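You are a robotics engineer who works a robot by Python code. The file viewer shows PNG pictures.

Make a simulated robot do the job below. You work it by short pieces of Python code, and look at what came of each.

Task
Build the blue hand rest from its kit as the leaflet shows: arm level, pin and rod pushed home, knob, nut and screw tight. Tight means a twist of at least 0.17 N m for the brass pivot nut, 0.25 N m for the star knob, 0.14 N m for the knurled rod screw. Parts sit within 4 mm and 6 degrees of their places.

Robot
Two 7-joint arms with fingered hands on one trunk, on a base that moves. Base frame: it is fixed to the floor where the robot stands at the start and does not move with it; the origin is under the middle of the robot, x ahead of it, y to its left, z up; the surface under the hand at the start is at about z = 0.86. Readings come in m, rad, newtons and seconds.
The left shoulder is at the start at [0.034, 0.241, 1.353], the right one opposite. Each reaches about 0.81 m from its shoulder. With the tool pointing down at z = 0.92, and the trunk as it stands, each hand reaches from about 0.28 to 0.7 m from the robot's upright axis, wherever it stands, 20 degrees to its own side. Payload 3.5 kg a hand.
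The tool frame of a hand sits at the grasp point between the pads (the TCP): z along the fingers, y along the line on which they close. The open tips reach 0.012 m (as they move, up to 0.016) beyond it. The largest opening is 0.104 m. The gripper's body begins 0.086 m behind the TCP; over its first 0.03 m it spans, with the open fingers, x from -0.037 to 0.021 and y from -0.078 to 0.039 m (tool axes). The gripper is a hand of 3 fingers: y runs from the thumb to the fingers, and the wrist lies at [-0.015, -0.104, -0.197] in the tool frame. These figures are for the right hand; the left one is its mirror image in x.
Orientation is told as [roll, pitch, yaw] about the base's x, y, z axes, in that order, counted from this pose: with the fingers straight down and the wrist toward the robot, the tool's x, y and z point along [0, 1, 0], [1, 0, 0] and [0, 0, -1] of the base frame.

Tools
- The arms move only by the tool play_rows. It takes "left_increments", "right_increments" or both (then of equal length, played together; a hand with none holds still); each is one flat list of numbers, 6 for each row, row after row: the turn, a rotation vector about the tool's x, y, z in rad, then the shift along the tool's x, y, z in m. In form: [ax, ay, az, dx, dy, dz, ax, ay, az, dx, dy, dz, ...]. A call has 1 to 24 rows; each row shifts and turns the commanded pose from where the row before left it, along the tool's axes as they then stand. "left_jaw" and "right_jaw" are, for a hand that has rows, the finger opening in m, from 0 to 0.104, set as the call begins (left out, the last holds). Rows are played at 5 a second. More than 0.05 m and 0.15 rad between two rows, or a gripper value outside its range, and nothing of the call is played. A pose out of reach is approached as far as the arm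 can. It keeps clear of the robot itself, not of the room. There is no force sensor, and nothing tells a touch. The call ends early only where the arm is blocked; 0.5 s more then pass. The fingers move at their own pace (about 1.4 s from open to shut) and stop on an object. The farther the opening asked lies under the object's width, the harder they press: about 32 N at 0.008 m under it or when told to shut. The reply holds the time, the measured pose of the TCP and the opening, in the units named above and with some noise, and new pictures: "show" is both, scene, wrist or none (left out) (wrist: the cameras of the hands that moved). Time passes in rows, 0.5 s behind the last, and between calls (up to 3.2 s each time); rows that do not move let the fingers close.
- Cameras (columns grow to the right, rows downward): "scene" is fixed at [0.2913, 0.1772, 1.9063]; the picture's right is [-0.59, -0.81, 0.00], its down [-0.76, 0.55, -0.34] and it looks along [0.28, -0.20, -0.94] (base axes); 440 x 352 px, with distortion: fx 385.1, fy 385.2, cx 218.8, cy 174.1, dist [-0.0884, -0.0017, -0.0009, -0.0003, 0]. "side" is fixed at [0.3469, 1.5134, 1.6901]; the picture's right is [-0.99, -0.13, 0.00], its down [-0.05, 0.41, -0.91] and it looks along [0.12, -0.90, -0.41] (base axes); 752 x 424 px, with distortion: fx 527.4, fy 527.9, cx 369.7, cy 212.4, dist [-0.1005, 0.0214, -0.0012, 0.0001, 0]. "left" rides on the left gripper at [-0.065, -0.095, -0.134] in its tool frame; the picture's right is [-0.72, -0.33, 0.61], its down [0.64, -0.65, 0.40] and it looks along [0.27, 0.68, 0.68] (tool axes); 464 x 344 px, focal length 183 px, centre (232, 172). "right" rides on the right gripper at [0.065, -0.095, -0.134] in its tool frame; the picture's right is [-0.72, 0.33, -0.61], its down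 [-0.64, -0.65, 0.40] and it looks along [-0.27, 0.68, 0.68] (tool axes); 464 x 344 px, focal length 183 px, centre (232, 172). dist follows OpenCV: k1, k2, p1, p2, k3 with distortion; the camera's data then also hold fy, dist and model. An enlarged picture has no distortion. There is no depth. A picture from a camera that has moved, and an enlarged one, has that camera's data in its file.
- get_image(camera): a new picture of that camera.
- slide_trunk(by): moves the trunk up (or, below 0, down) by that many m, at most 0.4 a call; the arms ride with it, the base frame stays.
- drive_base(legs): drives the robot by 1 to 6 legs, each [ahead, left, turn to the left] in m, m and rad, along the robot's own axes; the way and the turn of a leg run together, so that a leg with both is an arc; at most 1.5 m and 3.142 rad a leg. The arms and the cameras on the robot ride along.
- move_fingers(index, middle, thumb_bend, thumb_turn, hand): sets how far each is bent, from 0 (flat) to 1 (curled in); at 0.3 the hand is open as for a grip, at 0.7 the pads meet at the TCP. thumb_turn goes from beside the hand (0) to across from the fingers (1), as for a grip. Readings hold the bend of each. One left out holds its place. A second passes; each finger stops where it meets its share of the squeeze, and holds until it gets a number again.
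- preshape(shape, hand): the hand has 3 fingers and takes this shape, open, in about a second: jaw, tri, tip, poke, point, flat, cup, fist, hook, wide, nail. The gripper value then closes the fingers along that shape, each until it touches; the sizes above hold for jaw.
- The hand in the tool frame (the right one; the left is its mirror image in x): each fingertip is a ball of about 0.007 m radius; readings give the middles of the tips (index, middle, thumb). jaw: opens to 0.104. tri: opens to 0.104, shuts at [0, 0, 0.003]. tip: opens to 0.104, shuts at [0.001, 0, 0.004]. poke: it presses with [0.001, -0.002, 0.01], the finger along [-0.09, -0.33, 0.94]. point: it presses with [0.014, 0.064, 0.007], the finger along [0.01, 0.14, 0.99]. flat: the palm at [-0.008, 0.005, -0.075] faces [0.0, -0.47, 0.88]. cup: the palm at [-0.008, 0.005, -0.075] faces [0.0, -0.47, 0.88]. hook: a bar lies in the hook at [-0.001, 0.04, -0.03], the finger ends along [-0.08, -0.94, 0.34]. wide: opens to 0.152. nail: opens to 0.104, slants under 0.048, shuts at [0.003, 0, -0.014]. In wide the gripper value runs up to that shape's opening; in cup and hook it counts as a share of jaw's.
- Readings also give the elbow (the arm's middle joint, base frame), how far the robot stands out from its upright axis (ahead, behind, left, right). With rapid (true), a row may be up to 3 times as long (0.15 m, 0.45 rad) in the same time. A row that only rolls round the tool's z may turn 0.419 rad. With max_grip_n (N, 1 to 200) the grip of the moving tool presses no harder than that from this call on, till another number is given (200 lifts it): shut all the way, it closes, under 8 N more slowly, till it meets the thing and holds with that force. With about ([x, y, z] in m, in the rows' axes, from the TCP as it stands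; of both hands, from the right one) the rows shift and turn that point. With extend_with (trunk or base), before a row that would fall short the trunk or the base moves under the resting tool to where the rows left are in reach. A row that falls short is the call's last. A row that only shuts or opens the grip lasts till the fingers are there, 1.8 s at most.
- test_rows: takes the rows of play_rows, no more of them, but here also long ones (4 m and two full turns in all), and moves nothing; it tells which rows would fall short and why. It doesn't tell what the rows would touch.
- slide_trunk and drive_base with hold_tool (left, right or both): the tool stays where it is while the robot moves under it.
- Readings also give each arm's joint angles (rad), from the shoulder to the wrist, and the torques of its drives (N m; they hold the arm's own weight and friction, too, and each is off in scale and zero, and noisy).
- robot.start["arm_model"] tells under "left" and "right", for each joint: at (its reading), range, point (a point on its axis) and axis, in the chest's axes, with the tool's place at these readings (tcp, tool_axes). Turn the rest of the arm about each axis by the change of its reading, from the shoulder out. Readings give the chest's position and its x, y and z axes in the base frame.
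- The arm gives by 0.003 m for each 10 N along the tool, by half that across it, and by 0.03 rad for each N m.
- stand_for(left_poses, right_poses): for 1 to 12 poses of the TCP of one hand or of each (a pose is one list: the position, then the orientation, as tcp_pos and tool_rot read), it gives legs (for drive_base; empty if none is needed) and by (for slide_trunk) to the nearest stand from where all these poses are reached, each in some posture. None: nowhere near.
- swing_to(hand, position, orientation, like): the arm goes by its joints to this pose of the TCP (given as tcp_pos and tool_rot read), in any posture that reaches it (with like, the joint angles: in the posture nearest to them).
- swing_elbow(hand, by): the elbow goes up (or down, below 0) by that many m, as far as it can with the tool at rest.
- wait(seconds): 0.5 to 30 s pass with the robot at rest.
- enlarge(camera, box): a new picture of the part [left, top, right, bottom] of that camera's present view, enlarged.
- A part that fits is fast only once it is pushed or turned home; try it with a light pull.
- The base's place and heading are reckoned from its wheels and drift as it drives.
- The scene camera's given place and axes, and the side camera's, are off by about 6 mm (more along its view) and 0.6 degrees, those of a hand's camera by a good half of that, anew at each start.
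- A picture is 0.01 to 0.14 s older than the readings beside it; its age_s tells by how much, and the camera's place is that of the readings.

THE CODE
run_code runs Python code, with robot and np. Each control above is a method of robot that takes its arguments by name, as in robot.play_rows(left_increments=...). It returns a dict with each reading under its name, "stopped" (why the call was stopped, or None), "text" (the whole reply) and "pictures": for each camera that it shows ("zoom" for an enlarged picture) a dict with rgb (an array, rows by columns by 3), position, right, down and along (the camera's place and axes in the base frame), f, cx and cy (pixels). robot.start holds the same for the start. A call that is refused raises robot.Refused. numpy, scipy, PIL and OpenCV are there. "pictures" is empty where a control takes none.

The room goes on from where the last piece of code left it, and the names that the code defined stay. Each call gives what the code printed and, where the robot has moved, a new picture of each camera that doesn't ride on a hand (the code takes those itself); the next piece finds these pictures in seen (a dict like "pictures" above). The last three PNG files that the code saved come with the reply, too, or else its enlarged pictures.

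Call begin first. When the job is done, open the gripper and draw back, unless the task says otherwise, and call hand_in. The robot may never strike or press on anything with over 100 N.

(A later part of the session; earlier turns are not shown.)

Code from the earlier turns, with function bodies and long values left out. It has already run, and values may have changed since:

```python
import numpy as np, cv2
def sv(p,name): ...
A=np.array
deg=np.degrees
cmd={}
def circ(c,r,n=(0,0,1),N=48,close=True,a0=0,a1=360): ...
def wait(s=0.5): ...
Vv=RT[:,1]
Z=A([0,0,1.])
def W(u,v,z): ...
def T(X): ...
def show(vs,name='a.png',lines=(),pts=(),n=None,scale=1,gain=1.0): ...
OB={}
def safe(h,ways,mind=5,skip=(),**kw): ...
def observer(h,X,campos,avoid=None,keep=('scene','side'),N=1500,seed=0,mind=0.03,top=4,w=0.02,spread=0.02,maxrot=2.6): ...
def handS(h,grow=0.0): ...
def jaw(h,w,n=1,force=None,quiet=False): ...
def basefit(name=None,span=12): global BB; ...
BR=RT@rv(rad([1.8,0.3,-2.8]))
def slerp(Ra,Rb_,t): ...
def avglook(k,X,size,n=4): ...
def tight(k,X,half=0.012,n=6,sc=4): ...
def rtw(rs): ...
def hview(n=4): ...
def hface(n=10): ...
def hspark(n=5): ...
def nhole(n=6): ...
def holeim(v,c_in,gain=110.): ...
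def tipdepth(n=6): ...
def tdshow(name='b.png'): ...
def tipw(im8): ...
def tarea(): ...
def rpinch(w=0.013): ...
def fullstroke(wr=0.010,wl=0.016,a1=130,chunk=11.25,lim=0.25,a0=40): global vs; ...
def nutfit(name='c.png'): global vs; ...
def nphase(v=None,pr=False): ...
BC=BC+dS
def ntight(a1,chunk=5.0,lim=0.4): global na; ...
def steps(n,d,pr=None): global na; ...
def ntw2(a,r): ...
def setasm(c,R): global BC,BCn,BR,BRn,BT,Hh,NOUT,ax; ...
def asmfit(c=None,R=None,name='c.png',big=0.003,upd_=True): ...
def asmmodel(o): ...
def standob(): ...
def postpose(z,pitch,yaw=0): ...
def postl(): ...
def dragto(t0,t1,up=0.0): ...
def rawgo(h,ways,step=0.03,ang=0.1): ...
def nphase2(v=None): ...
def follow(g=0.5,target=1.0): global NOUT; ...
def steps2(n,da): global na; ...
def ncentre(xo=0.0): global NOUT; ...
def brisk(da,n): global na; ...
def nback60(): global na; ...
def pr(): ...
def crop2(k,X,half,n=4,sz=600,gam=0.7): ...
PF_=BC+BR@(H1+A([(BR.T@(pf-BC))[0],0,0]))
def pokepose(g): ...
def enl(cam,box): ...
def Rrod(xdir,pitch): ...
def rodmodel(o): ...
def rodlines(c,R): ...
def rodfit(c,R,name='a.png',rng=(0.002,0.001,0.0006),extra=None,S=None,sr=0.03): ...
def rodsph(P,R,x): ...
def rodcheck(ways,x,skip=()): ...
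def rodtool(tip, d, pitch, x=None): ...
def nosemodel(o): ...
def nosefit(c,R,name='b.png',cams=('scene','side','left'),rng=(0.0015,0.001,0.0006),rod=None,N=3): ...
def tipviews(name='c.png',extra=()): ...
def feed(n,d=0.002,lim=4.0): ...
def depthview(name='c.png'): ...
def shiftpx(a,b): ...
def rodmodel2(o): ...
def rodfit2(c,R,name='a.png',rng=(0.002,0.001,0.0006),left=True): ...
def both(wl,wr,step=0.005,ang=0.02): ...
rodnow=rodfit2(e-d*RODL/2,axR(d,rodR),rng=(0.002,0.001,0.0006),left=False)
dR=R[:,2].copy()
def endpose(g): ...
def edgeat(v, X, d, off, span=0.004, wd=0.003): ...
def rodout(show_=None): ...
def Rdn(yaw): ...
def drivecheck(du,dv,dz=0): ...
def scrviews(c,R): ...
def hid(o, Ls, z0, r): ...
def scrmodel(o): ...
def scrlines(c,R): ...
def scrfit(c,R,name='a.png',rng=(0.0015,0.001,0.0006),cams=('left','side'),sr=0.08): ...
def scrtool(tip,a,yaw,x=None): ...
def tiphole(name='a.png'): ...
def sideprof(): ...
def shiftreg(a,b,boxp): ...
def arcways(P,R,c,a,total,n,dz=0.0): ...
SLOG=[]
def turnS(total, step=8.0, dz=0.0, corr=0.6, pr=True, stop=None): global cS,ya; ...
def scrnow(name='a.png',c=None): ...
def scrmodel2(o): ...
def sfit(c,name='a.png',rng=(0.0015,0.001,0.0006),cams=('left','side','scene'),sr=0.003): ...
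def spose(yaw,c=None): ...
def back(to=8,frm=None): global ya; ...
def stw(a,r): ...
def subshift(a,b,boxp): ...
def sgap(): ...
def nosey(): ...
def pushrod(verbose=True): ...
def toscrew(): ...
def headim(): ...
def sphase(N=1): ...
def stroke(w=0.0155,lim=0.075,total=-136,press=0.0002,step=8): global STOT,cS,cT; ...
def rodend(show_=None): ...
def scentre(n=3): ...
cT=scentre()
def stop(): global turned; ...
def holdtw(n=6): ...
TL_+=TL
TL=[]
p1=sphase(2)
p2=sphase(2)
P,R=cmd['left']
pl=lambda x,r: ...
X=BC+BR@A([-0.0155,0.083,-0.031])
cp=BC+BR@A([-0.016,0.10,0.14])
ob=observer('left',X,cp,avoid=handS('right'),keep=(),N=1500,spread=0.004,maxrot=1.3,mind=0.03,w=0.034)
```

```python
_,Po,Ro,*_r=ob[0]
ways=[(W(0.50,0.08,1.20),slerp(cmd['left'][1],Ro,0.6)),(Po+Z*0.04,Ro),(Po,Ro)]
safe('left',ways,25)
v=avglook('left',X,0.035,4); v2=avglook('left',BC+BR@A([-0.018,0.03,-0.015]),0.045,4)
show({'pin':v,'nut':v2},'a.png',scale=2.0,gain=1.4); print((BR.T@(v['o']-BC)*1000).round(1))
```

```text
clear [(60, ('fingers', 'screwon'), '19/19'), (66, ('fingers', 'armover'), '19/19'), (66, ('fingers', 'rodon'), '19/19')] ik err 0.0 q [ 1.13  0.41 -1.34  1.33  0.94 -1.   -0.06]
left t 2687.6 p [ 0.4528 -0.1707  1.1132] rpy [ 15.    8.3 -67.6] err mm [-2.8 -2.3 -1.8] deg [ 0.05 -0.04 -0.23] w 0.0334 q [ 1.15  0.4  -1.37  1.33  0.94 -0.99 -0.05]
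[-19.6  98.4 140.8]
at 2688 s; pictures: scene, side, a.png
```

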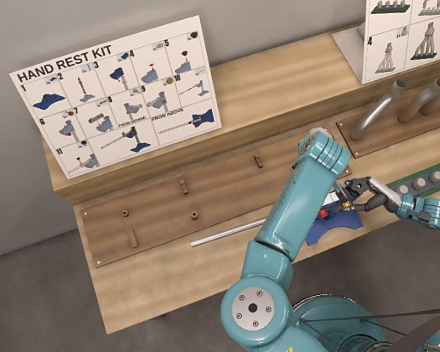

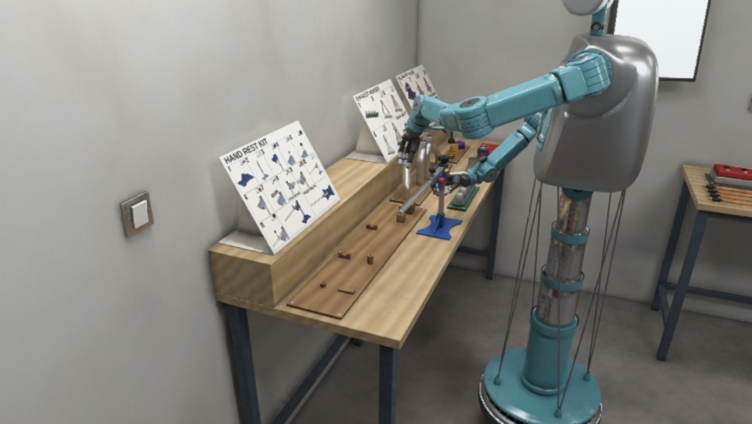

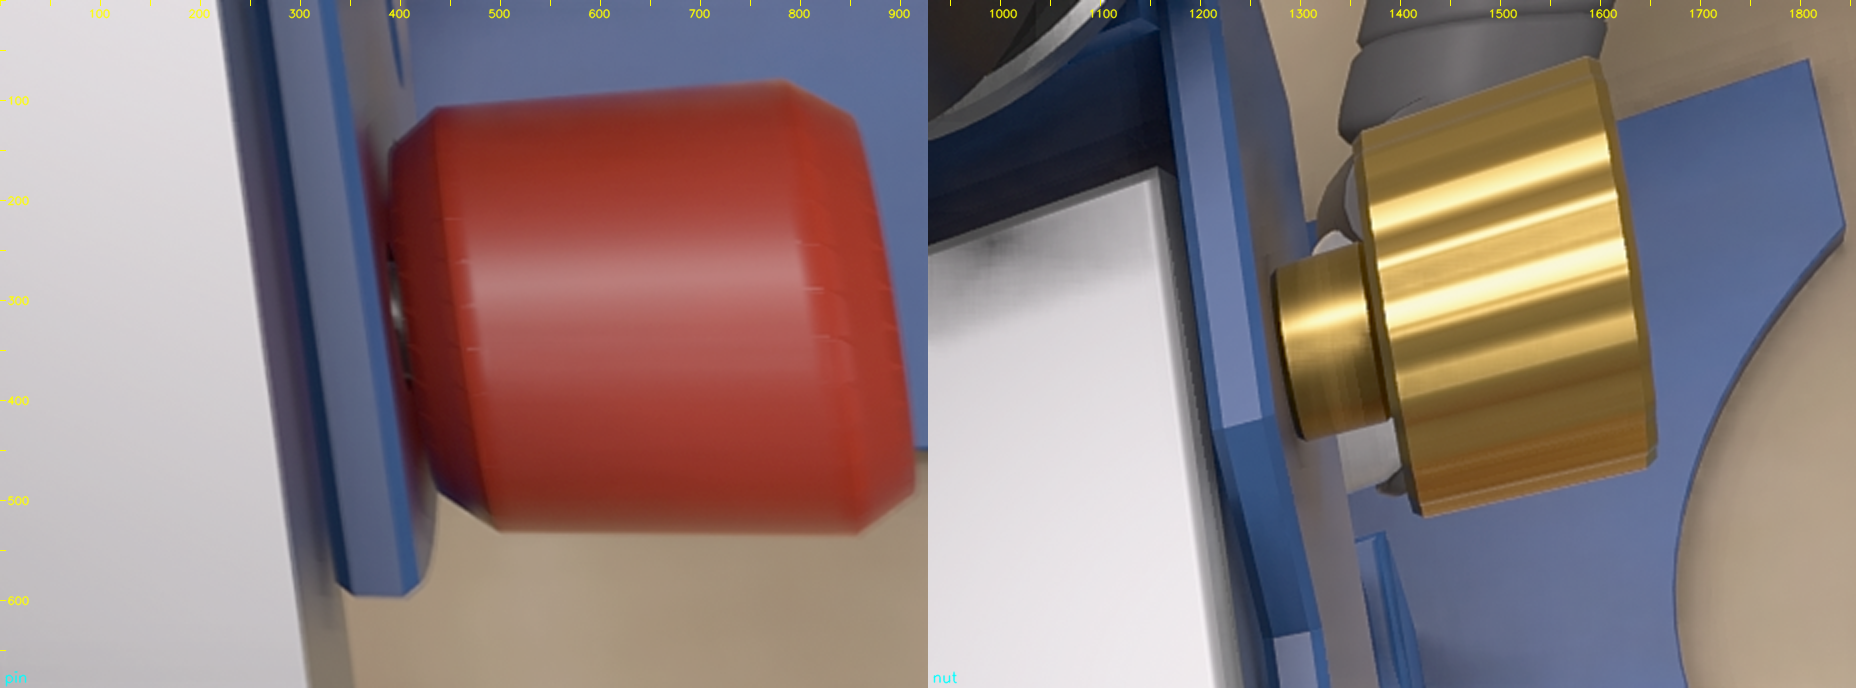

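```python
P,R=cmd['left']
ways=[(P+Z*0.10,R),(W(0.48,0.12,1.24),slerp(R,Rdn(0),0.6)),(W(0.36,0.33,1.24),Rrod(Vv,30))]
safe('left',ways,25)
jaw('left',0.08)
im0=crop2('scene',cT,0.02,4,500); k0=crop2('scene',BC+Z*0.027,0.03,4,500)
jaw('right',0.02); jaw('right',0.05)
P,R=cmd['right']; ways=[(P-R[:,2]*0.05,R),(P-R[:,2]*0.09+Z*0.02,R),(W(0.32,-0.27,1.15),R),(W(0.24,-0.30,1.24),R)]
safe('right',ways,10,skip=('post',)); jaw('right',0.08)
```

```text
clear [(68, ('fingers', 'screwon'), '1/27'), (76, ('fingers', 'rodon'), '1/27'), (77, ('fingers', 'armover'), '1/27')] ik err 0.0 q [ 0.97  1.76 -1.44  2.05 -0.27 -0.3   1.86]
left t 2692.2 p [0.4343 0.2255 1.2387] rpy [  0.1 -30.1 -15. ] err mm [ 0.9  0.4 -1.3] deg [ 0.06 -0.16  0.12] w 0.0334 q [ 0.98  1.76 -1.45  2.05 -0.26 -0.3   1.84]
left tri w 0.0822 tips [[-8.7, 46.7, 3.9], [8.6, 47.1, 4.1], [0.9, -48.1, 3.2]] [0.39, 0.39, 0.37, 0.99]
right jaw w 0.0176 tips [[5.8, 16.5, 4.0], [-10.4, 16.4, 4.2], [-0.3, -17.1, 2.8]] [0.62, 0.62, 0.63, 1.0]
right jaw w 0.0482 tips [[6.5, 31.0, 3.2], [-11.2, 32.1, 4.3], [0.1, -33.3, 2.3]] [0.51, 0.51, 0.51, 1.0]
clear [(18, ('fingers', 'brk'), '1/20'), (51, ('fingers', 'nose'), '1/20'), (63, ('fingers', 'socket'), '1/20')] ik err 0.0 q [-0.42  1.29 -0.29  2.34  0.93  0.11  1.34]
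right t 2698.7 p [ 0.156  -0.3529  1.2407] rpy [ 76.   -0.8 -18.4] err mm [ 2.2 -0.8  0.7] deg [-0.03 -0.07 -0.16] w 0.0485 q [-0.41  1.28 -0.29  2.34  0.91  0.1   1.35]
right jaw w 0.0816 tips [[6.0, 46.7, 4.0], [-10.4, 46.8, 4.0], [-0.6, -47.8, 2.4]] [0.39, 0.39, 0.39, 0.99]
right cmd off record by mm [ 0.6 -0.1  0.2] deg [ 0.02 -0.06  0.01]
at 2699 s; pictures: scene, side, 7987_zoom.png, 7988_zoom.png, 7989_zoom.png
```

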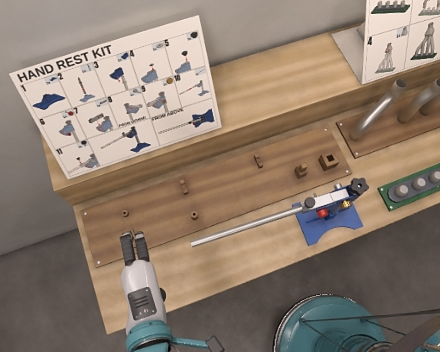

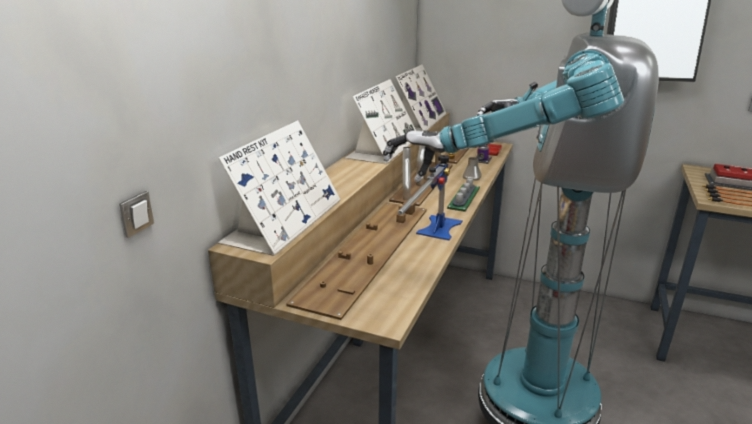

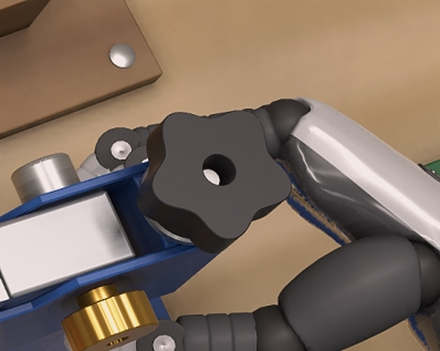

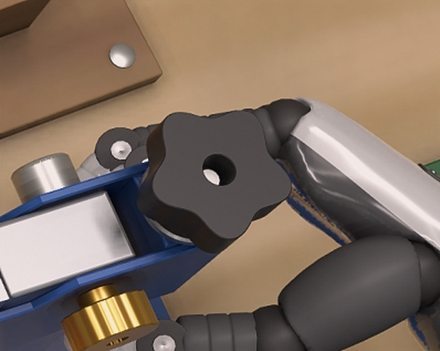

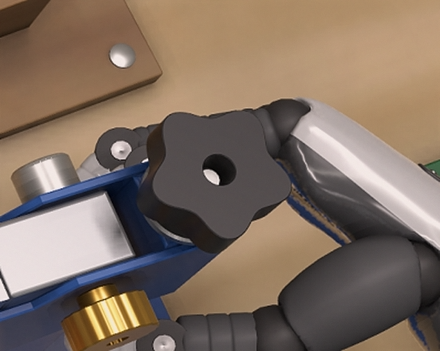

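```python
wait(20)
basefit(span=2); asmfit(big=0.002,name=None)
print('rod end',rodend(),'nose',nosey())
c,R=rodfit2(rodnow[0]-dR*0.001,rodnow[1],name='c.png',rng=(0.003,0.0015,0.001,0.0006),left=False); print('rod slope deg',deg(np.arcsin(R[2,2])).round(2))
im1=crop2('scene',cT,0.02,4,500); k1=crop2('scene',BC+Z*0.027,0.03,4,500)
show({'screw before':im0,'after':im1,'knob before':k0,'knob after':k1},'c.png')
Xm=W(0.385,0.03,0.99)
va=avglook('side',Xm,0.2,3); vb=avglook('scene',Xm+Z*0.04,0.22,3); vl=avglook('scene',W(0.72,0.17,1.03),0.16,3)
show({'side':va,'scene':vb},'a.png',scale=1.6)
st=robot.start['pictures']; nw={k:robot.get_image(camera=k)['pictures'][k]['rgb'] for k in ('scene','side')}
top=np.hstack([cv2.copyMakeBorder(st['scene']['rgb'],0,72,0,0,cv2.BORDER_CONSTANT),st['side']['rgb']]); bot=np.hstack([cv2.copyMakeBorder(nw['scene'],0,72,0,0,cv2.BORDER_CONSTANT),nw['side']])
sv(cv2.resize(np.vstack([top,bot]),None,fx=1.5,fy=1.5,interpolation=cv2.INTER_CUBIC),'b.png')
```

```text
base [ 0.3738 -0.1427  0.8562] turn -1.87
BC [ 0.3736 -0.1405  1.0966] rot [ 1.09 -0.6  -3.18]
rod end (-0.85, 1.8) nose 0.4
rod [0.3858 0.0808 1.0758] [ 0.0536  0.9978 -0.0393] end [0.3946 0.2449 1.0694]
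rod slope deg -2.25
at 2719 s; pictures: scene, side, c.png, a.png, b.png
```

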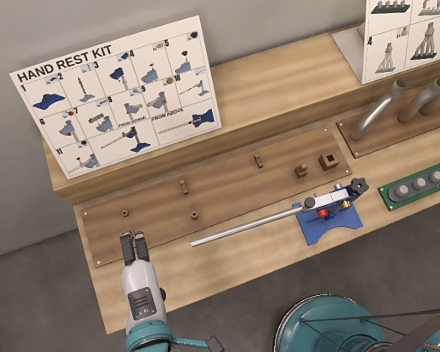

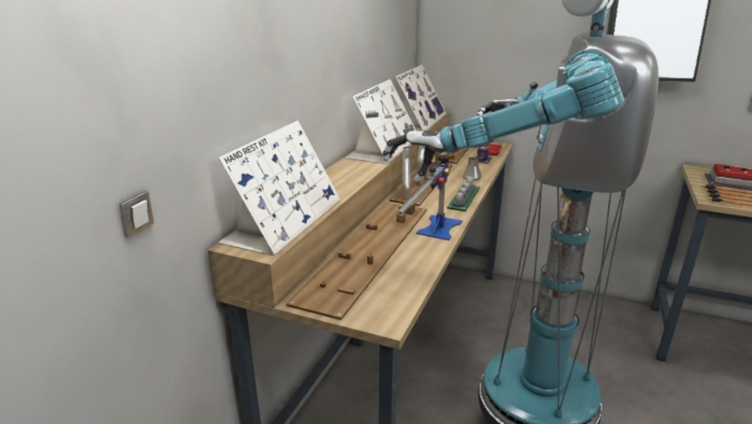

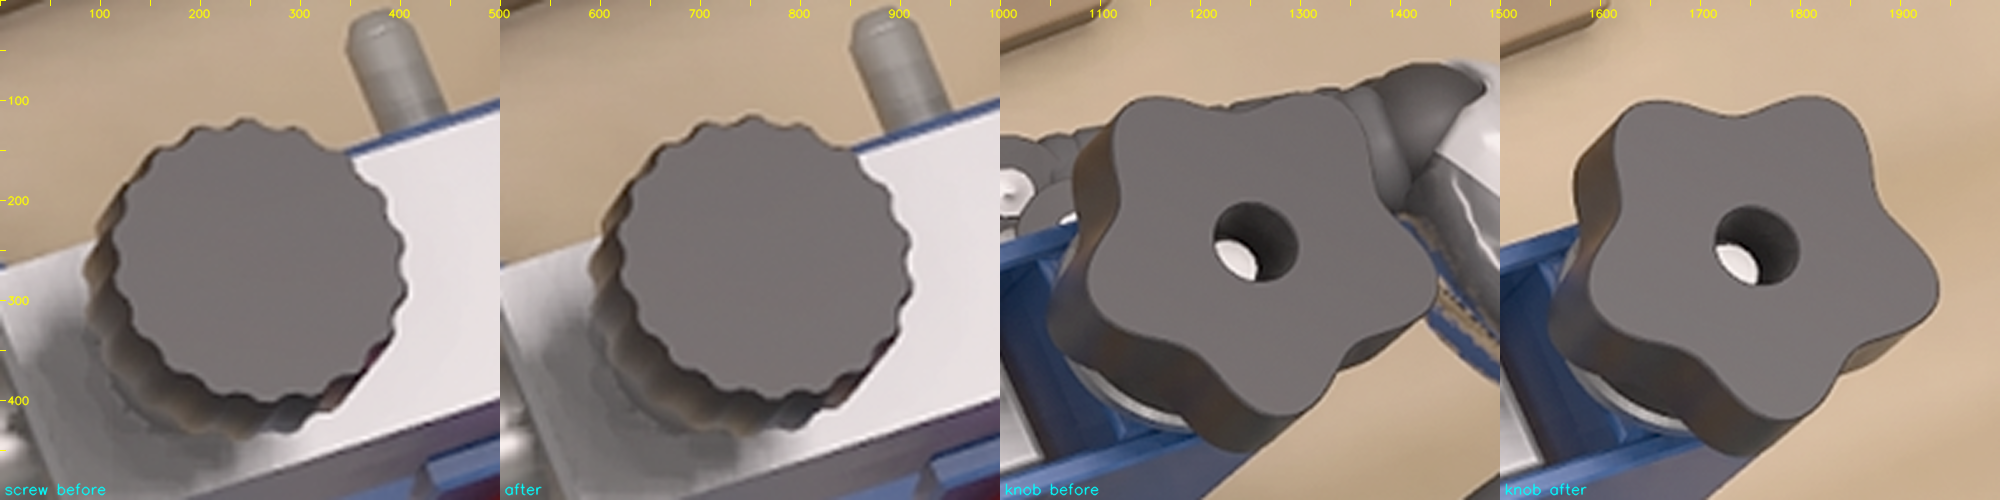

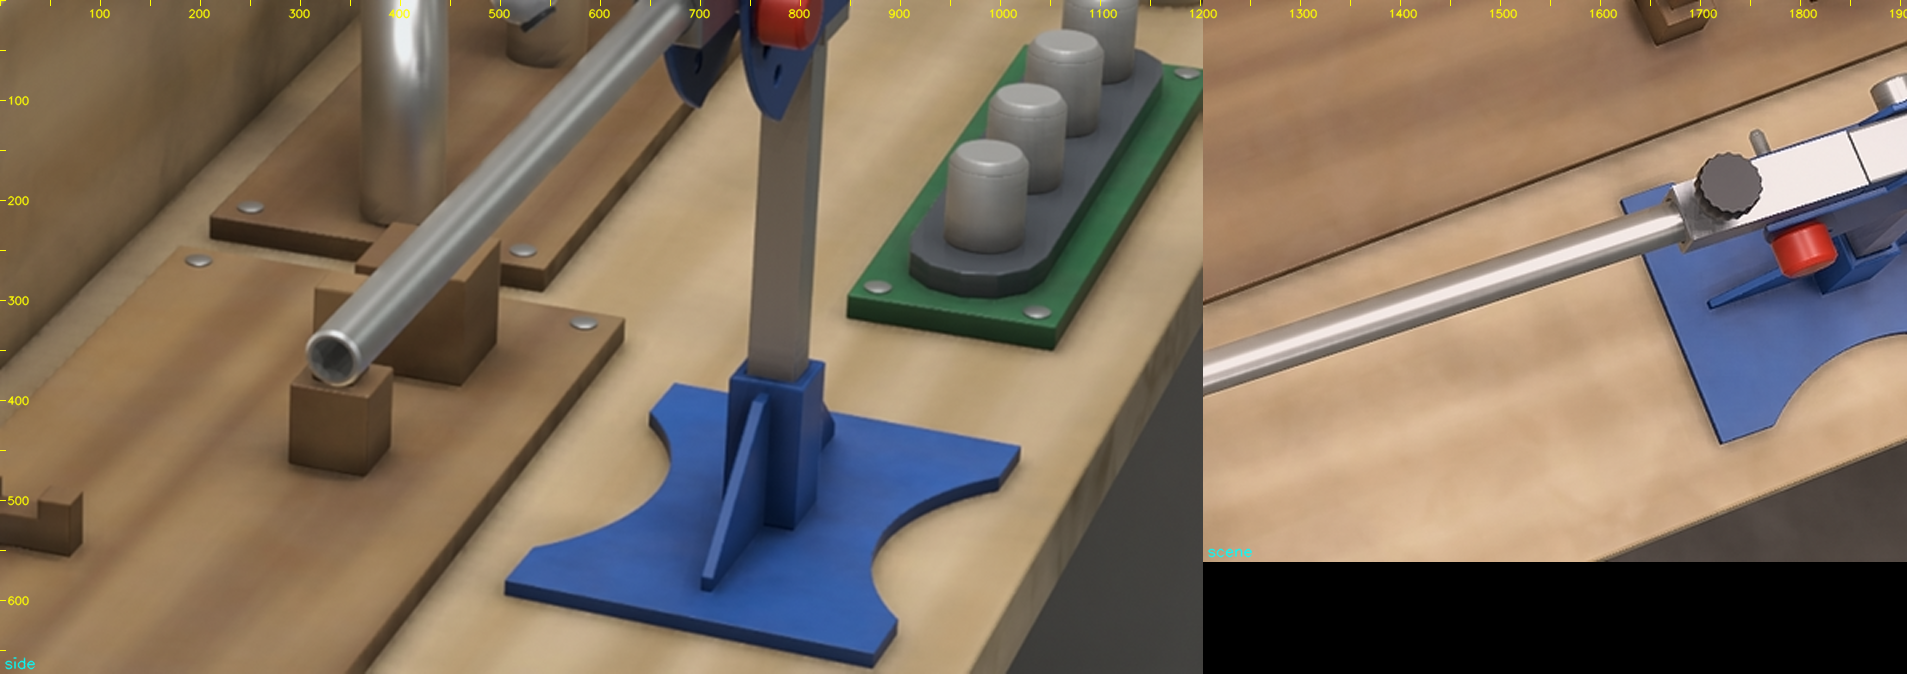

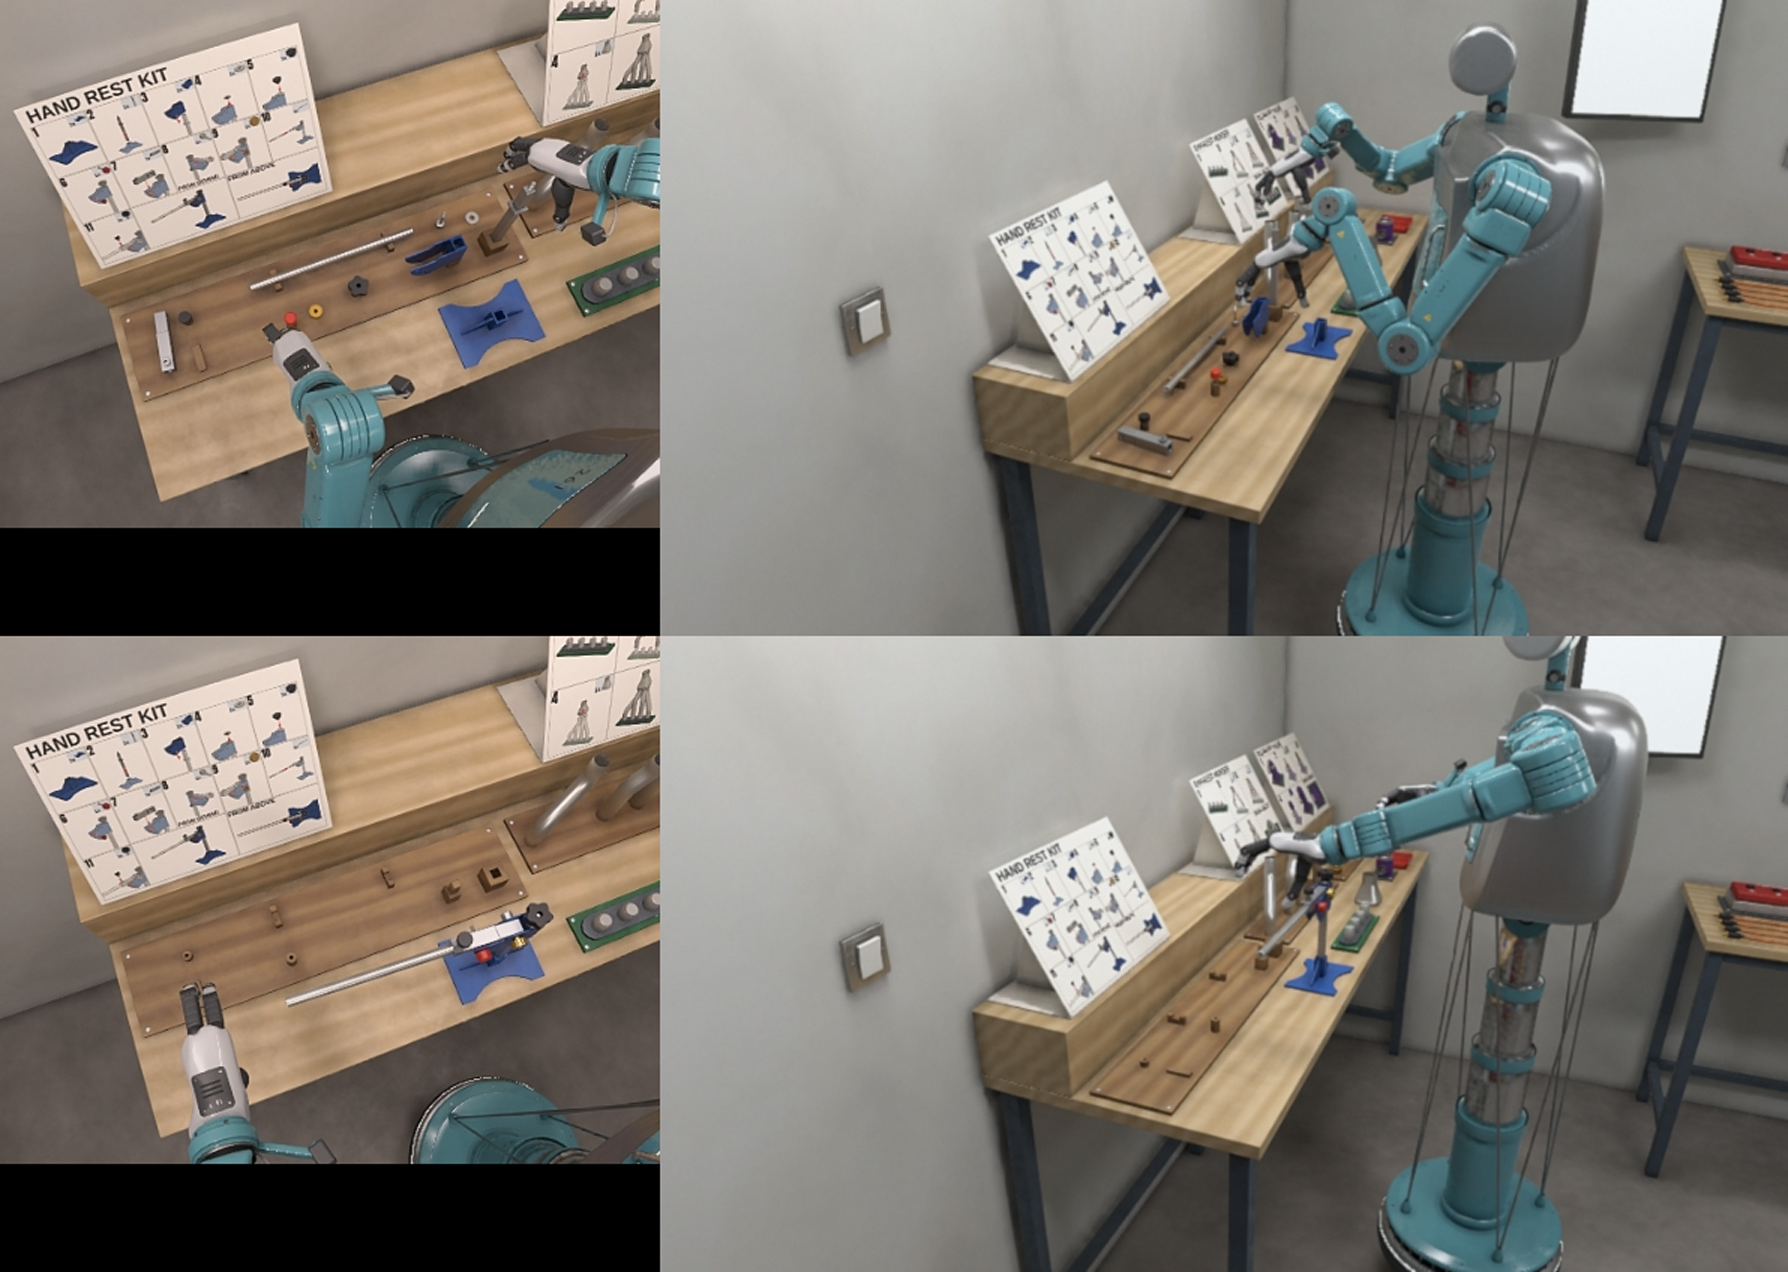

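Request:
hand_in()

```text
Handed in.
```

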